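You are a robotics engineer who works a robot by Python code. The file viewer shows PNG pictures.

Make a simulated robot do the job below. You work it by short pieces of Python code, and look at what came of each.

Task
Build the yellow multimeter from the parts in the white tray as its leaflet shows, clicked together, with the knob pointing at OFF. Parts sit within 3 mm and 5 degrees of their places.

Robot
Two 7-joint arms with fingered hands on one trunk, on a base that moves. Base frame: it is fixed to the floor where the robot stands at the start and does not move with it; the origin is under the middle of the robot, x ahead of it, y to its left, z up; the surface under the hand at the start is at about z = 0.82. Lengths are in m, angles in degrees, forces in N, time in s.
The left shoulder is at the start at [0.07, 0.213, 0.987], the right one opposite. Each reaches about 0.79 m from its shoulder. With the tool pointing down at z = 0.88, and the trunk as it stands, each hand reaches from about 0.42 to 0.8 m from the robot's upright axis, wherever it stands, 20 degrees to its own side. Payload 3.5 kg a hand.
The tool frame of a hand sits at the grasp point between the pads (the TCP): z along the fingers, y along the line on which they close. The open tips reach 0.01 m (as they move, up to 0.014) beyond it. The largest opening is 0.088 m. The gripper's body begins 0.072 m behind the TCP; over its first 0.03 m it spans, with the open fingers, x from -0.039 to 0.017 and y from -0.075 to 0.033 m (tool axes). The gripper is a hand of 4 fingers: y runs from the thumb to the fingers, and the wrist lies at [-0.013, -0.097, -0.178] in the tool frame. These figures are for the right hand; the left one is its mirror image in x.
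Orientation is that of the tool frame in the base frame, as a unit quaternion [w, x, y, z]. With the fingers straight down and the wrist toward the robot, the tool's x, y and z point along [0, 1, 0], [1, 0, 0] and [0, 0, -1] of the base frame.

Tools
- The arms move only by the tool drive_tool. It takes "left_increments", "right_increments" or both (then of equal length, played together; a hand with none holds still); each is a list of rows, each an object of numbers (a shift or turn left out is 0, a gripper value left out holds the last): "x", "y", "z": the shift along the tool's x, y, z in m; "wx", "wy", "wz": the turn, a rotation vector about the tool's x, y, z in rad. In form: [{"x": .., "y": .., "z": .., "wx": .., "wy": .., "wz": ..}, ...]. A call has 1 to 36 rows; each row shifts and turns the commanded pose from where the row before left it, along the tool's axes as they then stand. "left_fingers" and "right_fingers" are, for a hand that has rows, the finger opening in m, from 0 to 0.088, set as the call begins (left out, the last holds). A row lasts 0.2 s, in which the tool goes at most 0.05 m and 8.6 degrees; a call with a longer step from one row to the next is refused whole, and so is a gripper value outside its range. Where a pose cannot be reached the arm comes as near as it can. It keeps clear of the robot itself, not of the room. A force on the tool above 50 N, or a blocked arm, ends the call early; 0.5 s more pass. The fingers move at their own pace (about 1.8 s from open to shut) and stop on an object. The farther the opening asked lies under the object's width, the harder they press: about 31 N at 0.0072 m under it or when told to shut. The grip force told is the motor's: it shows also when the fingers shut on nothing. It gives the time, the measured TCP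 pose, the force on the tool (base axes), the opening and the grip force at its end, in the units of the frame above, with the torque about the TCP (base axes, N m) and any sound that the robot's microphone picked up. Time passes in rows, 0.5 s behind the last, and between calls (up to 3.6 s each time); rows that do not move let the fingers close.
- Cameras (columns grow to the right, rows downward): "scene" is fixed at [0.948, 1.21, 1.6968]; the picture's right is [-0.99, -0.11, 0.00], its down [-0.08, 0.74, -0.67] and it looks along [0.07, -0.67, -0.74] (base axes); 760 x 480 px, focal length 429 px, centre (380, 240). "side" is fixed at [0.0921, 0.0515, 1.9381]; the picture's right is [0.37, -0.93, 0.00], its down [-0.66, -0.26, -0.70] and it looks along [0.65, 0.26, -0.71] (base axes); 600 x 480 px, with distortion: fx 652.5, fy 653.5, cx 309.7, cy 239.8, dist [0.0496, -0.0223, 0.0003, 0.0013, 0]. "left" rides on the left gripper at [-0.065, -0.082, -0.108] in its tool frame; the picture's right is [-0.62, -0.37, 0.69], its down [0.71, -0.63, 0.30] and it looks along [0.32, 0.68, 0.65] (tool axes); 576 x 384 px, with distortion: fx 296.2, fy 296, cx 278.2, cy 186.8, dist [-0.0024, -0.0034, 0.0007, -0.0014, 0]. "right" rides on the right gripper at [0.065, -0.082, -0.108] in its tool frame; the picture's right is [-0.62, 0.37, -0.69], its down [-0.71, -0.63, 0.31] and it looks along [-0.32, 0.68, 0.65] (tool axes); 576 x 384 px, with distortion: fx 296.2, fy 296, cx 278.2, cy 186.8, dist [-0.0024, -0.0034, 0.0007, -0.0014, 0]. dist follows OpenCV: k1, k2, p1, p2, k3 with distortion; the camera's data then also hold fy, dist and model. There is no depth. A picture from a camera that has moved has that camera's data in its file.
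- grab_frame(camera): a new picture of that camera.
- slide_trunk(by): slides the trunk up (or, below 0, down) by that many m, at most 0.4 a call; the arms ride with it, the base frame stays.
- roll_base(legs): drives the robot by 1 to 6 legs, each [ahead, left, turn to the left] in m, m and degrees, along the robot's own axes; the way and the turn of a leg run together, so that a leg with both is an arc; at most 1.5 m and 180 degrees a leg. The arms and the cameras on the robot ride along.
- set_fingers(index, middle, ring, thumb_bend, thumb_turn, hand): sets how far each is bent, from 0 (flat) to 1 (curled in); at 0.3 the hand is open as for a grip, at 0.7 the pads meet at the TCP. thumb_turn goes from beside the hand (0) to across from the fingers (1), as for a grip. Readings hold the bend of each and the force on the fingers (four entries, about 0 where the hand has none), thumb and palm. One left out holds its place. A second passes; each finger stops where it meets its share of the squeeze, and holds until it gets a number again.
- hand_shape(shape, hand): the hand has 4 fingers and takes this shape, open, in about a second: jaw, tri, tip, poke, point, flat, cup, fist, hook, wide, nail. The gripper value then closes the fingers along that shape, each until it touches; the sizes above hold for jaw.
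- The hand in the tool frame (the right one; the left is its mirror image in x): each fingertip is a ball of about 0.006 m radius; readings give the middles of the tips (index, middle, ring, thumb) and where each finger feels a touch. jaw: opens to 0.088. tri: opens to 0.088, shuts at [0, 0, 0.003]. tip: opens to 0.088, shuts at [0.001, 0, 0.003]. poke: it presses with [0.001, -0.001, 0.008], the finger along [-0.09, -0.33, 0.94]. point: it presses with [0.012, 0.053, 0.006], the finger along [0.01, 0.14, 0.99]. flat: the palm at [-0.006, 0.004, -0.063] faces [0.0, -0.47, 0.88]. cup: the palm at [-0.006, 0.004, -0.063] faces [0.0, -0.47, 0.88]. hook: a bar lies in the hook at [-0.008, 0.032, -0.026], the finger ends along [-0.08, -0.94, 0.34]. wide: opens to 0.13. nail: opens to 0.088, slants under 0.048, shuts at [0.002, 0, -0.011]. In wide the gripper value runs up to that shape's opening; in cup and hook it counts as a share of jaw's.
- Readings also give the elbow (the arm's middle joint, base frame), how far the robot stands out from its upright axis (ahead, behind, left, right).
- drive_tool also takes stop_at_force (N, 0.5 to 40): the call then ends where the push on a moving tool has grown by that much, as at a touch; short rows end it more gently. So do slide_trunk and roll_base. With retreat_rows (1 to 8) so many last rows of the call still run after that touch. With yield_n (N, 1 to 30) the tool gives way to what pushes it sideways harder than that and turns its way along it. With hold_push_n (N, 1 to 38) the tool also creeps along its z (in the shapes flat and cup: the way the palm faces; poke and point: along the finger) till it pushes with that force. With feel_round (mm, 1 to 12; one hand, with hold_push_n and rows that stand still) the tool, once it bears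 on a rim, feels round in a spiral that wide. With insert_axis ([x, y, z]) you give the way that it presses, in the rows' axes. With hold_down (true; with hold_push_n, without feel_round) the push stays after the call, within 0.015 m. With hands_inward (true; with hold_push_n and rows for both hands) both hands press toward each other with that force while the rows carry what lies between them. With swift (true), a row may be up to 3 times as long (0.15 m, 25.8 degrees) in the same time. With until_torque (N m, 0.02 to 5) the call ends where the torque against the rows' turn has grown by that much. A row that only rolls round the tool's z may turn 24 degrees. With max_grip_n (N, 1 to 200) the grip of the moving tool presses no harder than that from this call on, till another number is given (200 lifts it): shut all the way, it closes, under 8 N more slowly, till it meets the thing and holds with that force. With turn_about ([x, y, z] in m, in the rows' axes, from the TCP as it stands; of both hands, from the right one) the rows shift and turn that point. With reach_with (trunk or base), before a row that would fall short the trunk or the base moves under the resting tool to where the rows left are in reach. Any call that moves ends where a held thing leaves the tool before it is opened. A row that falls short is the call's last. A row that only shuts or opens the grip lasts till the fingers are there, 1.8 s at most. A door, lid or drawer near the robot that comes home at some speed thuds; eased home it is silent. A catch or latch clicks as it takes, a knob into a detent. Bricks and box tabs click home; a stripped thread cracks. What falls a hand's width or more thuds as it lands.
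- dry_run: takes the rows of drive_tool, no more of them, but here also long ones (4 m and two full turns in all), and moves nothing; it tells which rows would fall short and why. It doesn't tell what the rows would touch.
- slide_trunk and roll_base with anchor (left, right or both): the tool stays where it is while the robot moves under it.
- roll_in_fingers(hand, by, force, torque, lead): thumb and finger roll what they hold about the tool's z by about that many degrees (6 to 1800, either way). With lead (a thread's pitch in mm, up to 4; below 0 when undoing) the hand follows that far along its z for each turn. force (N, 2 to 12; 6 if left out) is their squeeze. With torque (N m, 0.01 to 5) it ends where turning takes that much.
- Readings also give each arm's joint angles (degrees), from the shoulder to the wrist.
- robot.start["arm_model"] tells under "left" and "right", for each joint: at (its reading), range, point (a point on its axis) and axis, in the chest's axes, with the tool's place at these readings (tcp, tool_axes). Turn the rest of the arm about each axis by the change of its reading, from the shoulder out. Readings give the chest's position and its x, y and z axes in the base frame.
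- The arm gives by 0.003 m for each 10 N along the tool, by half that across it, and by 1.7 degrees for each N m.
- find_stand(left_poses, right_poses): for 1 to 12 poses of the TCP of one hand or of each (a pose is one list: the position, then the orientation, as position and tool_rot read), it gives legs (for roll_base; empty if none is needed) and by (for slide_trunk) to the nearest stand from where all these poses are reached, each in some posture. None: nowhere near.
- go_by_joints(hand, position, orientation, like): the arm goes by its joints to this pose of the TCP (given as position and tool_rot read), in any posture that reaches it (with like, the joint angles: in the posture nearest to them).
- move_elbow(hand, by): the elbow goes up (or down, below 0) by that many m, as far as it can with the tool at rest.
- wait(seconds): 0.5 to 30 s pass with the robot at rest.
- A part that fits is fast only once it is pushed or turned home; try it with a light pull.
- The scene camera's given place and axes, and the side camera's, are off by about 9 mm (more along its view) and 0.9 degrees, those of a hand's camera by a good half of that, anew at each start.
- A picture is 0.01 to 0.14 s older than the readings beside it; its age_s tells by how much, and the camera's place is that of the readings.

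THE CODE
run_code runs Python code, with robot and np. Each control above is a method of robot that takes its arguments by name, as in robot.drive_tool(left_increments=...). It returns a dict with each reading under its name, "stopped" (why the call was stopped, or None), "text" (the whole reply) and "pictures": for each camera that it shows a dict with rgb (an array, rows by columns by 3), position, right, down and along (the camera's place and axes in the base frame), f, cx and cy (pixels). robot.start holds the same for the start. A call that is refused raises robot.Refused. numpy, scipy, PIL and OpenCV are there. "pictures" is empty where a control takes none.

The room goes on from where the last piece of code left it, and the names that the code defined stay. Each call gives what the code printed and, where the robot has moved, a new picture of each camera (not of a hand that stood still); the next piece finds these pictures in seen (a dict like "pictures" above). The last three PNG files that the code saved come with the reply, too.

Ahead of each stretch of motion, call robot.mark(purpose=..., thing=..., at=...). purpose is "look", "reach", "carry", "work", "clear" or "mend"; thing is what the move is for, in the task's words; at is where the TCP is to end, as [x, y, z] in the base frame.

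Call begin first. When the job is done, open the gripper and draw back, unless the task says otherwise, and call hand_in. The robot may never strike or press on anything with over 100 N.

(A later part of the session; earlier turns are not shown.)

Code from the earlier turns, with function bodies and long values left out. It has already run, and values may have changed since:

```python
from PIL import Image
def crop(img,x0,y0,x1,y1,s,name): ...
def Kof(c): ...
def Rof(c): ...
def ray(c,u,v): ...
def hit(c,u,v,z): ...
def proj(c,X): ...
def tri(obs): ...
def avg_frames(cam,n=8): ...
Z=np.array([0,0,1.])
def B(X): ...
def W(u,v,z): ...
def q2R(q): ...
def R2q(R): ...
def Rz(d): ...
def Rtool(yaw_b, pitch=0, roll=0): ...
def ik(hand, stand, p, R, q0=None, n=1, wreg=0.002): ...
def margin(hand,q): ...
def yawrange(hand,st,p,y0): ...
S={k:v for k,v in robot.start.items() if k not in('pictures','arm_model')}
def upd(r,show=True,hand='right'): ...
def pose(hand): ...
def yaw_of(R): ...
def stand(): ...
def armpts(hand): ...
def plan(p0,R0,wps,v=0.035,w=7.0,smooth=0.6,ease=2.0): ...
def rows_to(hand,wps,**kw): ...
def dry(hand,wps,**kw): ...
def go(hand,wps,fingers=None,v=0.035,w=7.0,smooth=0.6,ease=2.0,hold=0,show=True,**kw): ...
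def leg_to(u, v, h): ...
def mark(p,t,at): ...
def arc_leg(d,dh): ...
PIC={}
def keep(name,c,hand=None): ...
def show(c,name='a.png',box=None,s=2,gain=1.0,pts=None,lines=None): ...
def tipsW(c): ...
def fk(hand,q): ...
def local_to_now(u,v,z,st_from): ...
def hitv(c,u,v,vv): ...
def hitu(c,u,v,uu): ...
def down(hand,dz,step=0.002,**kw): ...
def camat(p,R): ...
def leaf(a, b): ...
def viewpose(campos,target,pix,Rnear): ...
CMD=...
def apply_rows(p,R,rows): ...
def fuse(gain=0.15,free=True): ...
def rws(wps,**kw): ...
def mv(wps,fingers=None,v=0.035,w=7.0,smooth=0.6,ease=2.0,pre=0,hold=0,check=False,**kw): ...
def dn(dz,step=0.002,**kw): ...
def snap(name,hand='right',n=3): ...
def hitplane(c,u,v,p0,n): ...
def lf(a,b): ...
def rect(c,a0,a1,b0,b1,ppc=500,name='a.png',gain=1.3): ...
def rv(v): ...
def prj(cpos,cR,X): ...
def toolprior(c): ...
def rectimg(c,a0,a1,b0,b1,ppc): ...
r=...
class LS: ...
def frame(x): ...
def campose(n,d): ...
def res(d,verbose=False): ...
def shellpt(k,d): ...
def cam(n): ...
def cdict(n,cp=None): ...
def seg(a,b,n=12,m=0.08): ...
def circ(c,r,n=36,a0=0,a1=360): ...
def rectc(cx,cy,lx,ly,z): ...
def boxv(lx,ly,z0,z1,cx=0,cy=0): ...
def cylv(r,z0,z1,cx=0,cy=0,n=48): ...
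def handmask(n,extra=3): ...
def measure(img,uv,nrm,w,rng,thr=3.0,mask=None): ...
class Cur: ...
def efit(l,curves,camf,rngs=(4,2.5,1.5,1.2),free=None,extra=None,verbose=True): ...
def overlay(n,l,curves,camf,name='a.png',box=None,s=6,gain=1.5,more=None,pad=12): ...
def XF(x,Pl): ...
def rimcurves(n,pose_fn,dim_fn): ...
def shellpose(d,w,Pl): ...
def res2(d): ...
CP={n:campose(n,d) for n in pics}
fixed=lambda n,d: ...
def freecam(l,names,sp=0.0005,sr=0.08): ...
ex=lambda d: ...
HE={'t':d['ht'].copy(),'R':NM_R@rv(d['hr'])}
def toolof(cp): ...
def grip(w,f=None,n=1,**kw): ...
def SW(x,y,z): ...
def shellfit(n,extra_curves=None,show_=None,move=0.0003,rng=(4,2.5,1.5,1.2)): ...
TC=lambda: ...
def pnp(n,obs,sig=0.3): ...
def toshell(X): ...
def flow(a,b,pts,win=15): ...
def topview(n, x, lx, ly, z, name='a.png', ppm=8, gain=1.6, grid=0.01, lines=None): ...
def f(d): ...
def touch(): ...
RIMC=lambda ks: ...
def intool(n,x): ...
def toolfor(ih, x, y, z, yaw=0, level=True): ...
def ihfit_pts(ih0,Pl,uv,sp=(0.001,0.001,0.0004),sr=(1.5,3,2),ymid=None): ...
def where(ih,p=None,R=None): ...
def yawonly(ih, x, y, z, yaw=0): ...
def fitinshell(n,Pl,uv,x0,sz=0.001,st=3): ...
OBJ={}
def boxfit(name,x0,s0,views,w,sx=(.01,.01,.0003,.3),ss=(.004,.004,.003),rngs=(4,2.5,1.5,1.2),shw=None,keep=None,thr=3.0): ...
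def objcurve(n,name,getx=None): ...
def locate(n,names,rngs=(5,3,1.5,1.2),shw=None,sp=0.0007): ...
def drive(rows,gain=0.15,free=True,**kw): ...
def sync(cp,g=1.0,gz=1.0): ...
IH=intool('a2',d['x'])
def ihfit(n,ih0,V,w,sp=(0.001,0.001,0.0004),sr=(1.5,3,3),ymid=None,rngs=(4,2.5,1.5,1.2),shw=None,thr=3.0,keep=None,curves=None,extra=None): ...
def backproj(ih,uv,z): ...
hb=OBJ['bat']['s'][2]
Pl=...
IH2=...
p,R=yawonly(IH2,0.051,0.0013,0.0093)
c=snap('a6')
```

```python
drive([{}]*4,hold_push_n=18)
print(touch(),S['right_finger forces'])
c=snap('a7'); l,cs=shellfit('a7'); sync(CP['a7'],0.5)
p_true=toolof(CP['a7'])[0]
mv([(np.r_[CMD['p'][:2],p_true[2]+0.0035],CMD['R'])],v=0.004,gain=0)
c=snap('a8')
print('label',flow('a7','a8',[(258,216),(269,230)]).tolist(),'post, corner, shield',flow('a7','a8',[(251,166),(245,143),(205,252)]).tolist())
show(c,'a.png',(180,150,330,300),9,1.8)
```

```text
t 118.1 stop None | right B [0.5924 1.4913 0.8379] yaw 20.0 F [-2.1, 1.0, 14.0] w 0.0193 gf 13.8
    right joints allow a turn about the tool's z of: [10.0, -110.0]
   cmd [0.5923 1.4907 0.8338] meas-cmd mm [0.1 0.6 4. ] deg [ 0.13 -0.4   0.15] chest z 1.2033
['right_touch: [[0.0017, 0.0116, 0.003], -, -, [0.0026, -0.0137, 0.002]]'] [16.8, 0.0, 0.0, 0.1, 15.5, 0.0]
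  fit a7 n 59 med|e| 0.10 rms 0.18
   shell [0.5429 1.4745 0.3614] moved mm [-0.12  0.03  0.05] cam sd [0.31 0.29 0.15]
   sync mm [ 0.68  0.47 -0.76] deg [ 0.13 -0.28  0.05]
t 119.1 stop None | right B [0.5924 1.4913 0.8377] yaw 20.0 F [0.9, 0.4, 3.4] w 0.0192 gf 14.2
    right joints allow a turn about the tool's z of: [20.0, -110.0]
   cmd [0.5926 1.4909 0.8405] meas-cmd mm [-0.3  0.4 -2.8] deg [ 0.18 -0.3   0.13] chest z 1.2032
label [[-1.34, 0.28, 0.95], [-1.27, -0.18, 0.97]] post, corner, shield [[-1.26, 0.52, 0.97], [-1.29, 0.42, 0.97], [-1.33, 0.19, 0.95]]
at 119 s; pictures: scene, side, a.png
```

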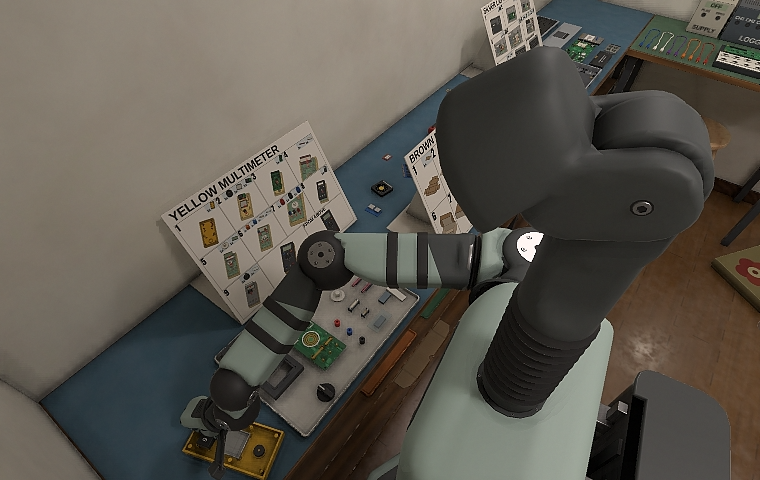

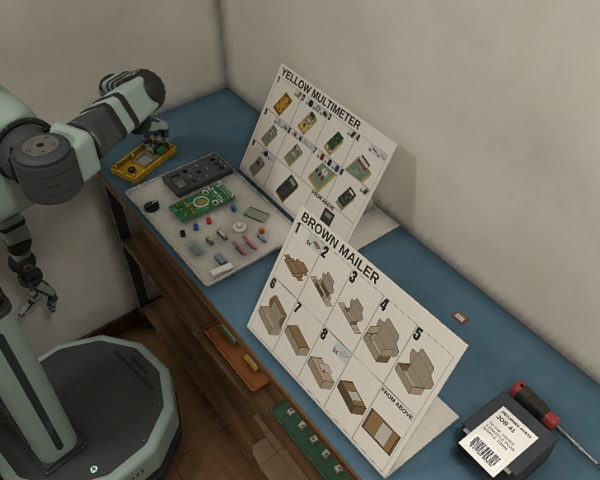

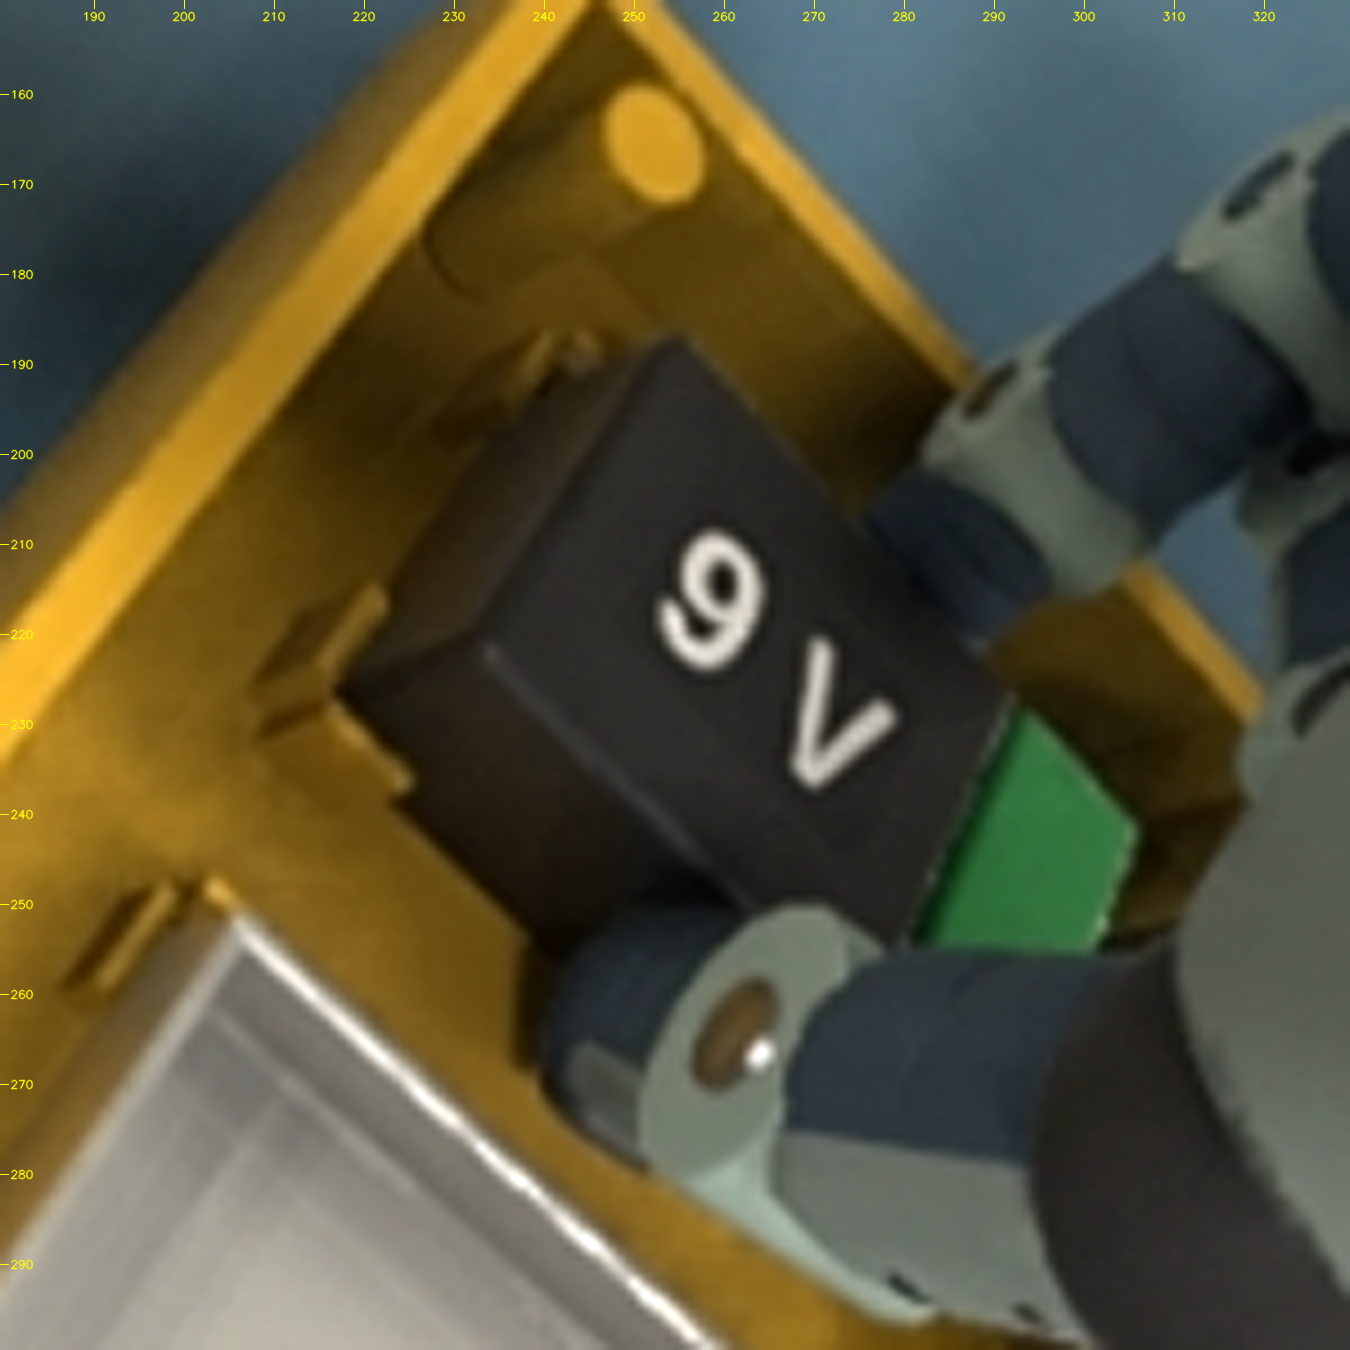

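```python
import inspect
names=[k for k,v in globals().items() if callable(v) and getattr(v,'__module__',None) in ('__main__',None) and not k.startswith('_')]
print(names)
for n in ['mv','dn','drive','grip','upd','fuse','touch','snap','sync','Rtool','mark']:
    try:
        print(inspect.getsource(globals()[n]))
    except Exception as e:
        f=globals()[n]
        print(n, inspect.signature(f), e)
```

```text
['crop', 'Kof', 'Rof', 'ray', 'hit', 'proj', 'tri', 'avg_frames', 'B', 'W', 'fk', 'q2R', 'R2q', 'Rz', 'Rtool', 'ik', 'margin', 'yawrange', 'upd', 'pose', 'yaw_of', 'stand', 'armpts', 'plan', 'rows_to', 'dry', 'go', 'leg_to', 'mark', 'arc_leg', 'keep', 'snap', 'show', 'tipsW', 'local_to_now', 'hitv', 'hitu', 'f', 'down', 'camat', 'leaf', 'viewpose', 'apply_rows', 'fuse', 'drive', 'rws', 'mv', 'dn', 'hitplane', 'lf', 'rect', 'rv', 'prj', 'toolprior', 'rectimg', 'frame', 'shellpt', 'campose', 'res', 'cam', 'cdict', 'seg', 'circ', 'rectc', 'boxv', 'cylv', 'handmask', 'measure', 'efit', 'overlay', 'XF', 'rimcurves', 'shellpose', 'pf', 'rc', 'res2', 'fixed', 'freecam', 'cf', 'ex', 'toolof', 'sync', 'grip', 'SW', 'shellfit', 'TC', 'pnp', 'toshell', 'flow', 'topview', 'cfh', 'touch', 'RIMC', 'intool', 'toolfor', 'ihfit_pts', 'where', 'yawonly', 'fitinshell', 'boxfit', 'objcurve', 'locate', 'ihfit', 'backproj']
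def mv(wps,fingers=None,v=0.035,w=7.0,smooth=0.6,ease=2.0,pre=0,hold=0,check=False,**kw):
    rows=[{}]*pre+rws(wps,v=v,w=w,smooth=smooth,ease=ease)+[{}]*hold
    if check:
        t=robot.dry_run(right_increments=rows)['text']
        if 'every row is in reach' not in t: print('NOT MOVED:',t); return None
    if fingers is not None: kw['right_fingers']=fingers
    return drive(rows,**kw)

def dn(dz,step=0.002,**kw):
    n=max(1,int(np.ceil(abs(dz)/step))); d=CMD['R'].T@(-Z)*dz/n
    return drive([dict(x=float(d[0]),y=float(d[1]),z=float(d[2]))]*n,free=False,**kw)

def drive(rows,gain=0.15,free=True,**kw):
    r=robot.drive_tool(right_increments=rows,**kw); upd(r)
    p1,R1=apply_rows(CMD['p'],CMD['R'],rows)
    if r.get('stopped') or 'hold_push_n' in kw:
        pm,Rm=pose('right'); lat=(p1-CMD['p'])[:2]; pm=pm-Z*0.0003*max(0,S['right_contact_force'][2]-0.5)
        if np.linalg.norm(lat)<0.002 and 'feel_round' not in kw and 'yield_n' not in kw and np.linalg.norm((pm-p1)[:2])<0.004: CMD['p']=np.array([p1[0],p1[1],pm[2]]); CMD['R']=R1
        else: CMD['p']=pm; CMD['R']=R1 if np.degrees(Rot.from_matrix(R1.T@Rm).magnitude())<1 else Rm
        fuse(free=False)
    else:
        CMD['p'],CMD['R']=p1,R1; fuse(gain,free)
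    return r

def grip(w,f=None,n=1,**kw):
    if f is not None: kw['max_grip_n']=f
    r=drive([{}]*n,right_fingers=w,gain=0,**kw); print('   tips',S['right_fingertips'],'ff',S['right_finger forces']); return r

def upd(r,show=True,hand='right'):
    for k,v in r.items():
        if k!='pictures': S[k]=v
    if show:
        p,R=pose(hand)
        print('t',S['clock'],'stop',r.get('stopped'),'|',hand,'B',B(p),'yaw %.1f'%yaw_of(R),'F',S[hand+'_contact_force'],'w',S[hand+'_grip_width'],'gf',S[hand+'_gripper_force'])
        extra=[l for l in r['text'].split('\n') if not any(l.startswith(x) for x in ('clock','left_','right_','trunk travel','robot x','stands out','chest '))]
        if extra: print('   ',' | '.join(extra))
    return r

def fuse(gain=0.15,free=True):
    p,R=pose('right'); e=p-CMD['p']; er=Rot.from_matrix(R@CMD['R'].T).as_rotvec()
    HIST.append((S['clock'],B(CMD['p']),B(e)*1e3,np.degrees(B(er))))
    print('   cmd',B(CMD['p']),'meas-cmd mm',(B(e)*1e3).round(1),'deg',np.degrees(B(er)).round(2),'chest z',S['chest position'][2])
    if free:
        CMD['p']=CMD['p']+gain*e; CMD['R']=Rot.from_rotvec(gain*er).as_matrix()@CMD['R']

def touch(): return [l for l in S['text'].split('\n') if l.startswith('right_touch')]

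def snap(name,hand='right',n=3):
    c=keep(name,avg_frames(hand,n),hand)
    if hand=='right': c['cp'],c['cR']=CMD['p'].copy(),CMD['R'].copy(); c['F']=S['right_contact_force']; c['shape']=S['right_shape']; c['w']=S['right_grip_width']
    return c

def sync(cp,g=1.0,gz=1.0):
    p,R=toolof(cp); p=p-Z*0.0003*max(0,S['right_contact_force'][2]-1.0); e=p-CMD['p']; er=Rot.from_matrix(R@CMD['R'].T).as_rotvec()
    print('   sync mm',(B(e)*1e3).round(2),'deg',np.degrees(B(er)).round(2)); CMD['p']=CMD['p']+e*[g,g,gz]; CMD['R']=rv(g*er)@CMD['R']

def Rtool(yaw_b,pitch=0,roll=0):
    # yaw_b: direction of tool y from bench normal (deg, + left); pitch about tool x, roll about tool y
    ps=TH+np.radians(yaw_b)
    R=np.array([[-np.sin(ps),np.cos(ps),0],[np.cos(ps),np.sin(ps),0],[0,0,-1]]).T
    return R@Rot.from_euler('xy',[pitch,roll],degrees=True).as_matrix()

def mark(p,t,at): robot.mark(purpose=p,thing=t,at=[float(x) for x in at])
at 119 s; pictures: none, as the robot has not moved
```

```python
print(list(PIC.keys())); print(list(CP.keys())); print(OBJ)
print(S['text'])
c=snap('c0'); show(c,'a.png',scale=2)
from PIL import Image
r=robot.grab_frame(camera='scene'); Image.fromarray(r['pictures']['scene']['rgb']).resize((1520,960)).save('b.png')
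r=robot.grab_frame(camera='side'); Image.fromarray(r['pictures']['side']['rgb']).resize((1200,960)).save('c.png')
```

```text
['r1', 'l1', 'r0', 'l0', 'r2', 'l2', 'r3', 'r4', 'r5', 'r6', 'r7', 'l3', 'r8', 'l4', 'r9', 'l5', 'r10', 's1', 's1b', 's2', 't1', 't2', 't3', 't4', 'b1', 'b2', 'b3', 'b4', 'b5', 'b6', 'b7', 'b8', 'b9', 'b10', 'h1', 'h2', 'h3', 'h4', 'h5', 'h6', 'h7', 'h8', 'h9', 'h10', 'h11', 'h12', 'a0', 'a1', 'a2', 'a3', 'a4', 'a5', 'a6', 'a7', 'a8']
['r3', 'r4', 'r10', 's1', 's2', 't1', 't2', 't3', 't4', 'b1', 'r8', 'b5', 'b3', 'b6', 'b7', 'b8', 'b10', 'h1', 'h2', 'h3', 'h5', 'h6', 'h7', 'h8', 'h9', 'h12', 'a1', 'a2', 'a3', 'a4', 'a5', 'a6', 'a7']
{'bat': {'x': array([0.6698, 1.0403, 0.8248, 0.01  ]), 's': array([0.025 , 0.0438, 0.0158]), 'w': (-0.5, -0.2, -0.3)}, 'risW': {'x': array([0.5121, 1.0398, 0.8248, 0.0024]), 's': array([0.0161, 0.0315, 0.0071]), 'w': (-1, 0, 0)}, 'risN': {'x': array([0.6269, 1.0383, 0.8246, 0.0083]), 's': array([0.0088, 0.0297, 0.0055]), 'w': (-1, 0, 0)}, 'z1': {'x': array([0.5635, 1.0378, 0.8314, 0.0079]), 's': array([0.005, 0.051, 0.006]), 'w': (1, -1, 0)}, 'z2': {'x': array([0.5924, 1.0383, 0.8316, 0.0069]), 's': array([0.0052, 0.051 , 0.0059]), 'w': (1, -1, 0)}, 'lcd': {'x': array([0.6625, 1.1162, 0.8247, 0.4017]), 's': array([0.0337, 0.0604, 0.0021]), 'w': (-0.7, 0.2, -0.5)}}
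clock: 119.1
left_position: [0.9209, 1.2477, 0.4112]
left_tool_rot: [-0.26, 0.786, 0.545, -0.137]
left_contact_force: [-0.1, 0.0, 0.5]
left_wrist_torque: [-0.05, -0.01, 0.0]
left_grip_width: 0.0878
left_gripper_force: 0.1
left_shape: jaw
left_bend: [0.3, 0.3, 0.3, 0.3, 0.97]
left_finger forces: [0.2, 0.0, 0.0, 0.0, 0.1, 0.1]
left_fingertips: [[-0.0049, 0.0497, 0.0019], [0.0092, 0.05, 0.0035], [0.0231, 0.0502, 0.0002], [-0.0001, -0.0494, 0.0011]]
left_joint angles: [7.8, 3.6, -3.0, 14.6, 0.0, 9.8, 3.3]
left_elbow: [0.9342, 1.2172, 0.9083]
right_position: [1.2741, 0.9754, 0.8377]
right_tool_rot: [0.004, 0.771, 0.637, 0.002]
right_contact_force: [0.9, 0.4, 3.4]
right_wrist_torque: [0.0, 0.01, 0.0]
right_grip_width: 0.0192
right_gripper_force: 14.2
right_shape: tip
right_bend: [0.61, 1.0, 1.0, 0.59, 1.0]
right_finger forces: [14.1, 0.0, 0.0, 0.1, 14.0, 0.0]
right_fingertips: [[0.0012, 0.0155, 0.0046], [-0.0072, -0.0017, -0.0493], [-0.0224, -0.0031, -0.0561], [0.0025, -0.0187, 0.0021]]
right_touch: [[0.0015, 0.0125, 0.0034], -, -, [0.0024, -0.0139, 0.0015]]
right_joint angles: [88.9, -17.2, 61.3, 71.7, 55.3, 29.4, -12.0]
right_elbow: [1.0483, 0.8095, 1.185]
right joints allow a turn about the tool's z of: [20.0, -110.0]
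trunk travel left (down, up): [-0.767, 0.073]
robot x, y, heading: [0.7701, 1.0336, -22.6]
stands out: [0.526, 0.265, 0.296, 0.278]
chest position: [0.7722, 1.0338, 1.2032]
chest axes: [[0.9242, -0.3818, -0.0018], [0.3818, 0.9243, -0.0012], [0.0021, 0.0004, 1.0]]
Traceback (most recent call last):
  File "code76", line 4, in <module>
    c=snap('c0'); show(c,'a.png',scale=2)
                  ~~~~^^^^^^^^^^^^^^^^^^^
TypeError: show() got an unexpected keyword argument 'scale'
at 119 s; pictures: none, as the robot has not moved
```

```python
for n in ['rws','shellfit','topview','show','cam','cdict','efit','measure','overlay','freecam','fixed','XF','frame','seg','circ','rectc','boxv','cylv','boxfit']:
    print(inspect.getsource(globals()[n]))
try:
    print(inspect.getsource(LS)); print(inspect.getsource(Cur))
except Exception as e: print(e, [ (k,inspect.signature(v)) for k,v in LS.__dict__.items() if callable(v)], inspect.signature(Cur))
show(PIC['c0'],'a.png',None,2)
from PIL import Image
r=robot.grab_frame(camera='scene'); Image.fromarray(r['pictures']['scene']['rgb']).resize((1520,960)).save('b.png')
r=robot.grab_frame(camera='side'); Image.fromarray(r['pictures']['side']['rgb']).resize((1200,960)).save('c.png')
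```

```text
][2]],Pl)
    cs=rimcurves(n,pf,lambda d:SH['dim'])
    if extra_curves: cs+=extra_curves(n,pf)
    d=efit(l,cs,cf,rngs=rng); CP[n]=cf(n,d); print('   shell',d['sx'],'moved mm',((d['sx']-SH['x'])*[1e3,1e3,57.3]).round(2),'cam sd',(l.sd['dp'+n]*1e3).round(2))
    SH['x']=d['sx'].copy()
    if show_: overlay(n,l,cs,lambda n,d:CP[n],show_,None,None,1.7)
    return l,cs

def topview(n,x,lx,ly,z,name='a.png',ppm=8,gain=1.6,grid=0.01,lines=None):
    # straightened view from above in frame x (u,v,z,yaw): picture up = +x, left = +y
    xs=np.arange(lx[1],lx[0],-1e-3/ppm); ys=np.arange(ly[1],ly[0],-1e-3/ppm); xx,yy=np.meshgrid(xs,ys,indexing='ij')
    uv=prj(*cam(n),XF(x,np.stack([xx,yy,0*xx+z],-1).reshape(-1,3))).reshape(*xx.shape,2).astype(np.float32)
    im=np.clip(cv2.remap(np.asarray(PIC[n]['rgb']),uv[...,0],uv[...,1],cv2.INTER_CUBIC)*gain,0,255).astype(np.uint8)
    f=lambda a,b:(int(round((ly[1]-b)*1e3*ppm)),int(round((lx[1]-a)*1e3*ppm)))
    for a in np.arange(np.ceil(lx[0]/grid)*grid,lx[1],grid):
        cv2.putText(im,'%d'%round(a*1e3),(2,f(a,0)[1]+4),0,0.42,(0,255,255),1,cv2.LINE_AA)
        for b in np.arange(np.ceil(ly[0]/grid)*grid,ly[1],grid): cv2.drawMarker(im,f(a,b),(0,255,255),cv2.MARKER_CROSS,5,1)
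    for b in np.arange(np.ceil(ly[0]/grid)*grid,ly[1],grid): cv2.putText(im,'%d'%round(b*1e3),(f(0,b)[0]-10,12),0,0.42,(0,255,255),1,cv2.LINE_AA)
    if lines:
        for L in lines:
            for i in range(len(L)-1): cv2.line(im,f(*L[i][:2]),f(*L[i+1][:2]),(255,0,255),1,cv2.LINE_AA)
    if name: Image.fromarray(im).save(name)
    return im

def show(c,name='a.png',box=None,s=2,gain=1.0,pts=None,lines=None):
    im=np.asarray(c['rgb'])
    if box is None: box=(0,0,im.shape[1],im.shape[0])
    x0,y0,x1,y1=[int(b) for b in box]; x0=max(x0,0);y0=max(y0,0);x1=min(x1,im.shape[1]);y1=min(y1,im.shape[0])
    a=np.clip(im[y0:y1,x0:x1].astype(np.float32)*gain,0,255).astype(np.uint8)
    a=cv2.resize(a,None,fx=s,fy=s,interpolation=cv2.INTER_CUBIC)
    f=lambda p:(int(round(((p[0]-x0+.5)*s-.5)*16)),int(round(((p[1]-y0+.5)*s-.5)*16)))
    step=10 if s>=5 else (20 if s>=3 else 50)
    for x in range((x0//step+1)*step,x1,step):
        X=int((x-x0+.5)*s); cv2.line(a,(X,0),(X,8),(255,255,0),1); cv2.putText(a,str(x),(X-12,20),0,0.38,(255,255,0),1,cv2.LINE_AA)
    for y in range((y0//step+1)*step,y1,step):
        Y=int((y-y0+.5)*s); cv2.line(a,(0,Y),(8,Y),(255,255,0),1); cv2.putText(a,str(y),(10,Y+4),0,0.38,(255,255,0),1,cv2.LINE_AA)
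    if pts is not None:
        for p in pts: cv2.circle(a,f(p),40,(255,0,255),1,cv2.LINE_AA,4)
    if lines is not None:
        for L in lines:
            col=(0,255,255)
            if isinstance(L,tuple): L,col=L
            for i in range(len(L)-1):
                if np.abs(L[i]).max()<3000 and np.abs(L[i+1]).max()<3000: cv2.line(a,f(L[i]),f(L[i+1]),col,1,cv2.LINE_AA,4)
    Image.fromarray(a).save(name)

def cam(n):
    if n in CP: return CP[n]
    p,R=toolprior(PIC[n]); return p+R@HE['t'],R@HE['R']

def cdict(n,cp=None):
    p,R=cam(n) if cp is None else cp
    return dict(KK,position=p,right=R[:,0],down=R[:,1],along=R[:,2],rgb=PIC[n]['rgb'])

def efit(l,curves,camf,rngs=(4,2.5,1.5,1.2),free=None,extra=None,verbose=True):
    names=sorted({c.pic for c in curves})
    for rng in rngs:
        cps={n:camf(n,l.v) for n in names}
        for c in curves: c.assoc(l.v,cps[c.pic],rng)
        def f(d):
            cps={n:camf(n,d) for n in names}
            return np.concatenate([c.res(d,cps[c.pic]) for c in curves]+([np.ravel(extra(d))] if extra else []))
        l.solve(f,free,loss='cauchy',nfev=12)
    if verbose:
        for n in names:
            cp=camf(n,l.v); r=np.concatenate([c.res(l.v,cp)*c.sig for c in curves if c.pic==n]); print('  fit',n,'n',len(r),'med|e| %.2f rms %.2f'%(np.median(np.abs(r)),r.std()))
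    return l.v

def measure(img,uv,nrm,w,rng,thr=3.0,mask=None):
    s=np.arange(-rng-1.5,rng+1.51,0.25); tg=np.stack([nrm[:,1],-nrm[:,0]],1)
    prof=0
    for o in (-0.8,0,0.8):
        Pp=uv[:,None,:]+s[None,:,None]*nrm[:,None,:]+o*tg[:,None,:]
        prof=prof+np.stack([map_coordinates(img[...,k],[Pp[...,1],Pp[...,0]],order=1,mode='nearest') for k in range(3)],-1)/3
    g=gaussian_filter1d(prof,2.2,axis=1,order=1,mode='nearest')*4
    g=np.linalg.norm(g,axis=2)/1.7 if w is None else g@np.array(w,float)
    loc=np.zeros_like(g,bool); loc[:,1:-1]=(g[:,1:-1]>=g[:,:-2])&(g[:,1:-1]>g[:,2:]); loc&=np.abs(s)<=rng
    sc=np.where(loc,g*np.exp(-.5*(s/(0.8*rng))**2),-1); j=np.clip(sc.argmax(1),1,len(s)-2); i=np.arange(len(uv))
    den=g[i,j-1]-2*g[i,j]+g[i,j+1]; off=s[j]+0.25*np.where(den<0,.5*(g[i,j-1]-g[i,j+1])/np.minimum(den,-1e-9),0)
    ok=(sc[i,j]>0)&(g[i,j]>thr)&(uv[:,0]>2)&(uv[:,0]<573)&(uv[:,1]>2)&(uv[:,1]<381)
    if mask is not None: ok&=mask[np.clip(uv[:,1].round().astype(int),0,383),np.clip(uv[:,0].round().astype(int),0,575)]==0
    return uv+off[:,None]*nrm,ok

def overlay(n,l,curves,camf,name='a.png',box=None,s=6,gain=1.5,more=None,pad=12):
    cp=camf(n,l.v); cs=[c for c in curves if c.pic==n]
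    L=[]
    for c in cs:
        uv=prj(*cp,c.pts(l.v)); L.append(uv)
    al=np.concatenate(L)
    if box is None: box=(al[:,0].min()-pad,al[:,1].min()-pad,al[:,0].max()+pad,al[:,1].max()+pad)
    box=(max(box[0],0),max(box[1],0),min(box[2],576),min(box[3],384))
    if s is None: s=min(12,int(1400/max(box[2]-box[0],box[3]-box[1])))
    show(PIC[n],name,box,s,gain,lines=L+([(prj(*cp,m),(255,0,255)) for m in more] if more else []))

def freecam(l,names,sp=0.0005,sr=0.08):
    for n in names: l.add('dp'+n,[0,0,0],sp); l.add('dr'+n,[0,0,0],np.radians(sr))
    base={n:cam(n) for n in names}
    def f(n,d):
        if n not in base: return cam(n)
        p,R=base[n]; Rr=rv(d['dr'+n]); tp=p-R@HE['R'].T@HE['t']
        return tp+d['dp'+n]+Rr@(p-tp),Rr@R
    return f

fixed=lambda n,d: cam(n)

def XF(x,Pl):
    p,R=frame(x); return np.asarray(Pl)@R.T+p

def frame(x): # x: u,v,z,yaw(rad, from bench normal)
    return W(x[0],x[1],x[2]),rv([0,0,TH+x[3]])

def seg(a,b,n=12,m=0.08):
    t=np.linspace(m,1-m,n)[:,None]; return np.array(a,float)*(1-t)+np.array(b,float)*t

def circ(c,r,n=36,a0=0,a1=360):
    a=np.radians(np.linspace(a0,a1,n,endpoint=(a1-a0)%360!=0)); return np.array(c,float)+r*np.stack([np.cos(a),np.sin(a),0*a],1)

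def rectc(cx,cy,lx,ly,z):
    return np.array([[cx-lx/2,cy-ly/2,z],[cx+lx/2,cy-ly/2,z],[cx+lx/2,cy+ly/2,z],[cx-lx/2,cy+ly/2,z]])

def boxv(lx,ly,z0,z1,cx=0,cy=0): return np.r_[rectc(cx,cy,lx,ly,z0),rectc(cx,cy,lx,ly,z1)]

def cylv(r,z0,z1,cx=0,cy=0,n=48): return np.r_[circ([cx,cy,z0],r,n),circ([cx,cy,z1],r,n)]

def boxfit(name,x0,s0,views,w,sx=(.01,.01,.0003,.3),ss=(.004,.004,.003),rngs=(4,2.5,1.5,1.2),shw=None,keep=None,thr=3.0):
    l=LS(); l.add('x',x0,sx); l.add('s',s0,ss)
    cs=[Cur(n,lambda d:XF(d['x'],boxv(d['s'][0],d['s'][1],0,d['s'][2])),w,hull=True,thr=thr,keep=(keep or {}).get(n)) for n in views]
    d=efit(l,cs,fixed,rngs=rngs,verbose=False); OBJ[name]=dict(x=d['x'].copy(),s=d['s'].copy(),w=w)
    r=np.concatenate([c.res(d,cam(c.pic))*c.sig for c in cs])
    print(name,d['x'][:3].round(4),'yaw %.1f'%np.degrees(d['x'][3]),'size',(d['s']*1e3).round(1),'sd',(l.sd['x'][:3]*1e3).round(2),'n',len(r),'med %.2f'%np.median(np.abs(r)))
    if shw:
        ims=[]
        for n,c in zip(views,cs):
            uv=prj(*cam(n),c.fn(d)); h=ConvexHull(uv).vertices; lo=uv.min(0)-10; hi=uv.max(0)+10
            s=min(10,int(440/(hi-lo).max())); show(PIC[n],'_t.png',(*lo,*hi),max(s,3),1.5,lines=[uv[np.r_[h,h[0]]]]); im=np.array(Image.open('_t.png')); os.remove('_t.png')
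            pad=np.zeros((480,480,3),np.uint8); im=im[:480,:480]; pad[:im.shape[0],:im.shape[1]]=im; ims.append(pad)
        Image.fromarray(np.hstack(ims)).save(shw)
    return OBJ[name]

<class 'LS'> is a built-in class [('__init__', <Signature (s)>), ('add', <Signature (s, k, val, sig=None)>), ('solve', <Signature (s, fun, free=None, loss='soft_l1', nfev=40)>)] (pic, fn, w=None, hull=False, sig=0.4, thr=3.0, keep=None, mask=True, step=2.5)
at 119 s; pictures: a.png, b.png, c.png
```

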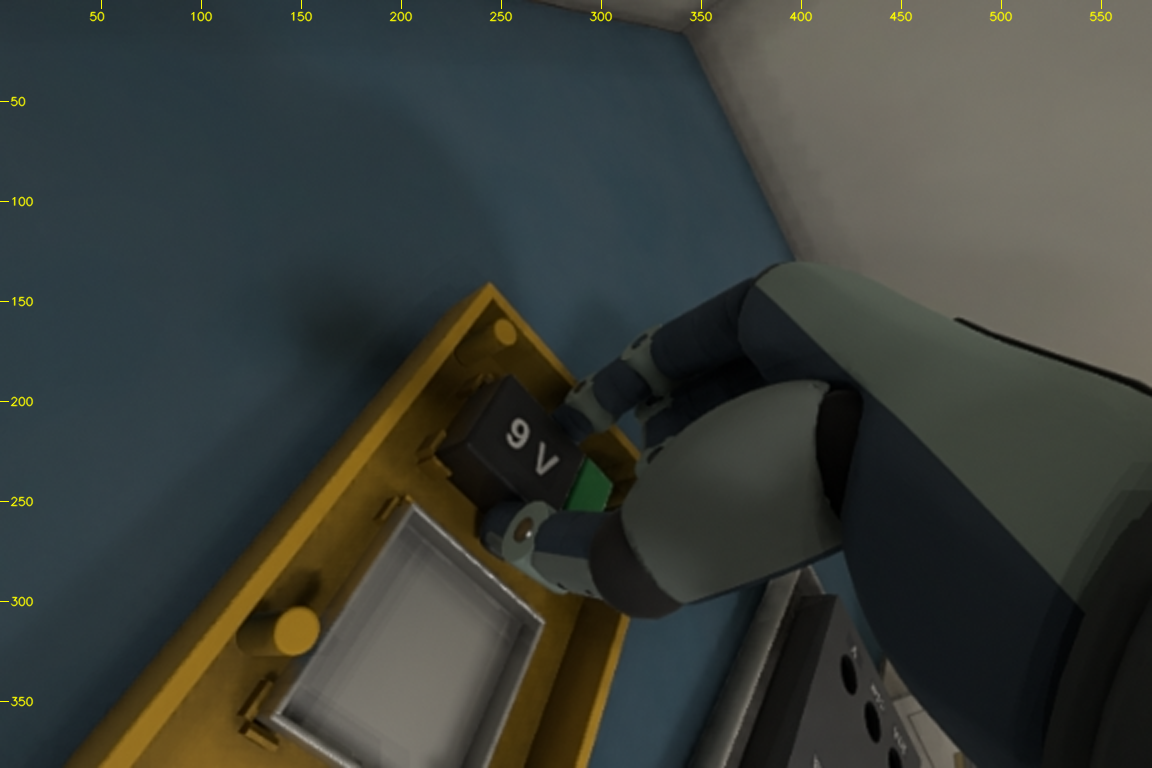

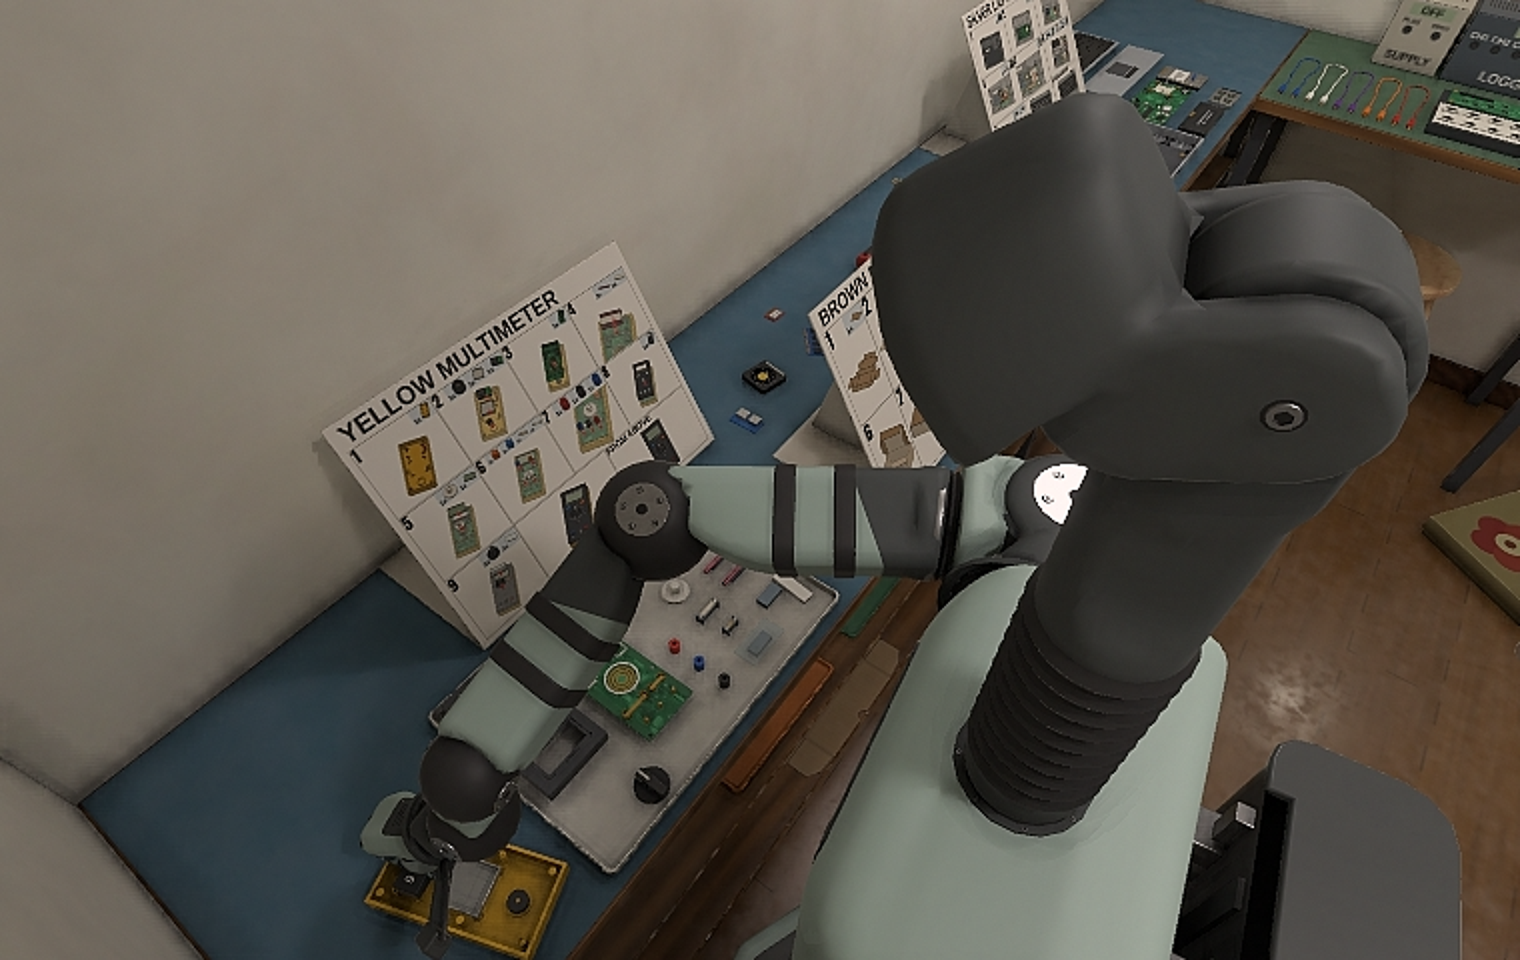

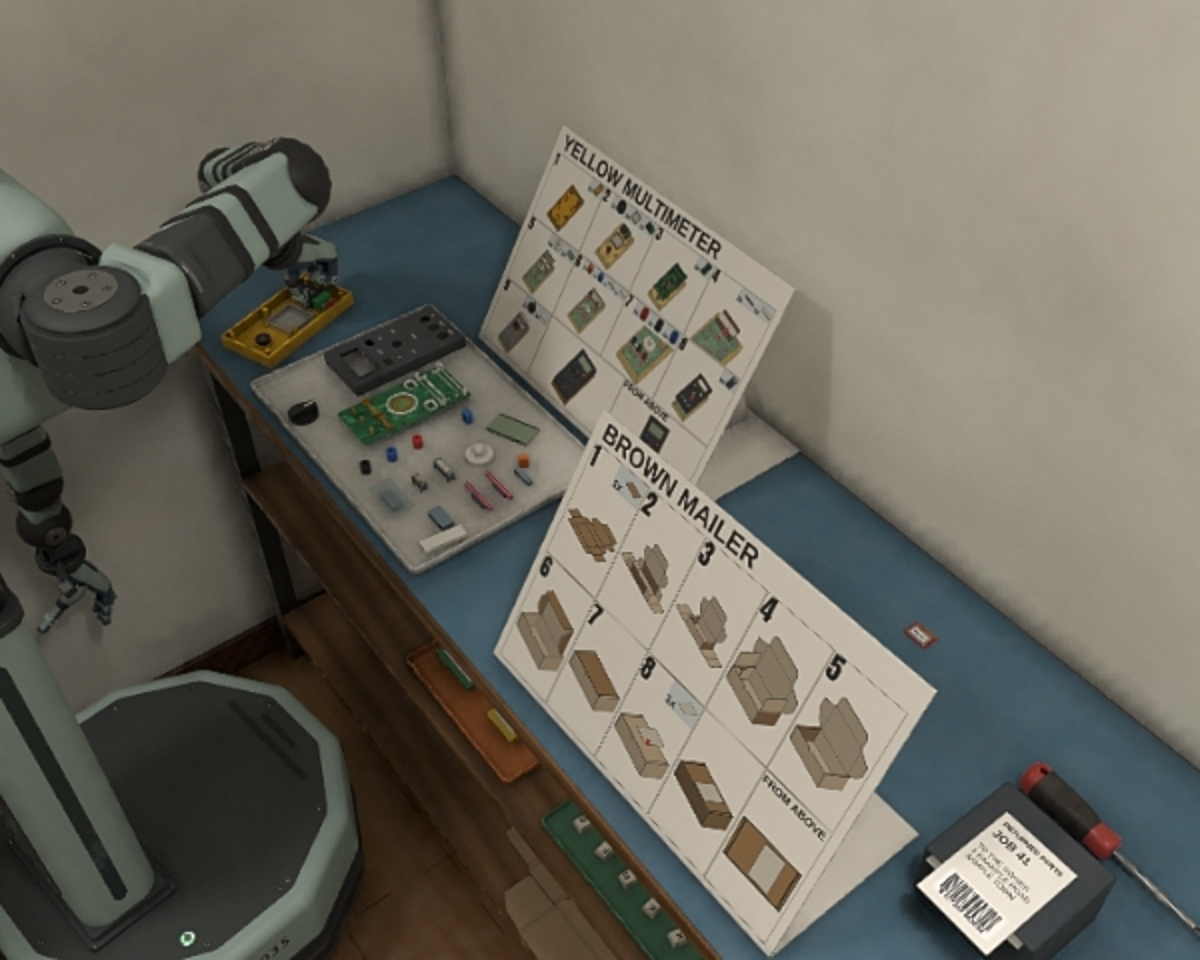

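```python
ims=[np.asarray(PIC[k]['rgb']) for k in ['r5','r6','r7','r8','r9','r10','s1','s2','t1']]
im=np.vstack([np.hstack(ims[i:i+3]) for i in (0,3,6)])
Image.fromarray(np.clip(im*1.3,0,255).astype(np.uint8)).save('a.png')
import os; print(os.listdir('.'))
```

```text
['now.json', '.link', '.new', 'a.png', '.mark', 'c.png', '.shown', 'printed.txt', 'pics', 'b.png']
at 119 s; pictures: a.png
```

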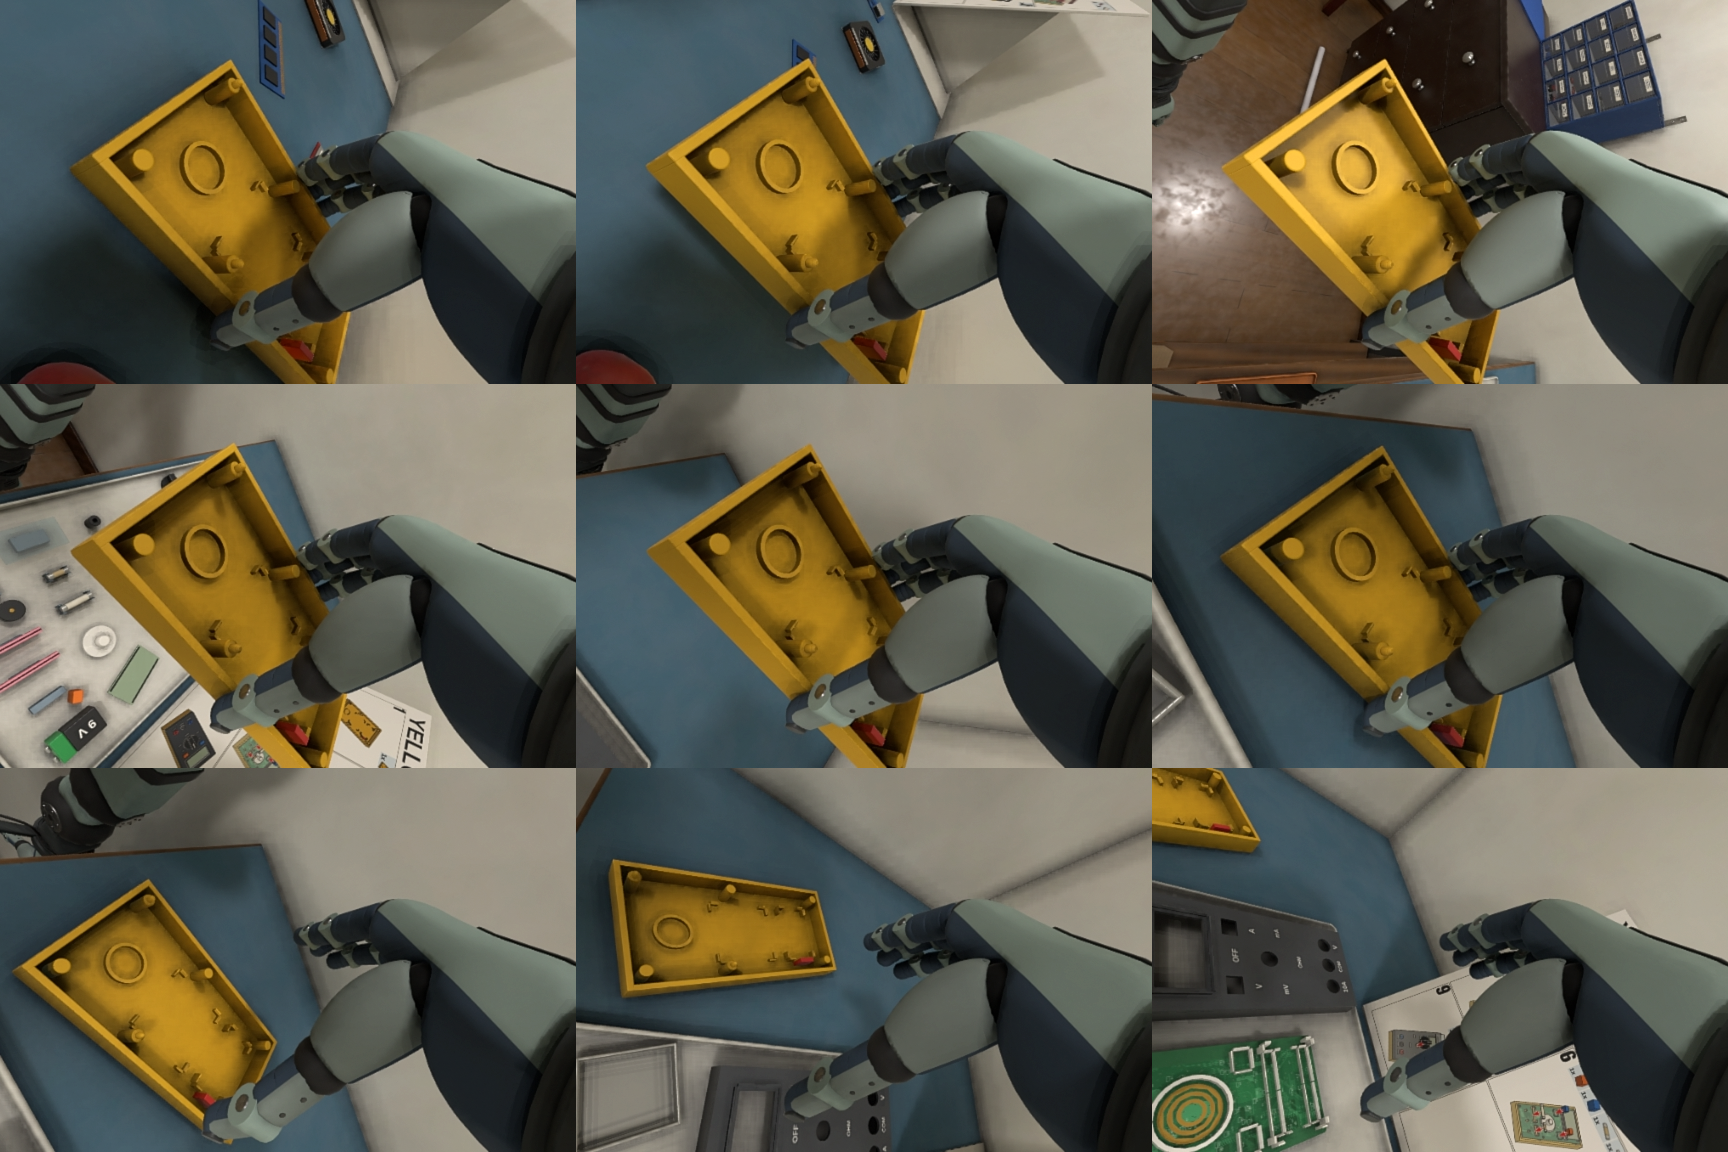

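```python
for n,f_ in zip(['t2','t3','t4'],'abc'):
    rect(cdict(n),0,1,0,1,1900,f_+'.png',1.5)
```

```text
at 119 s; pictures: a.png, b.png, c.png
```

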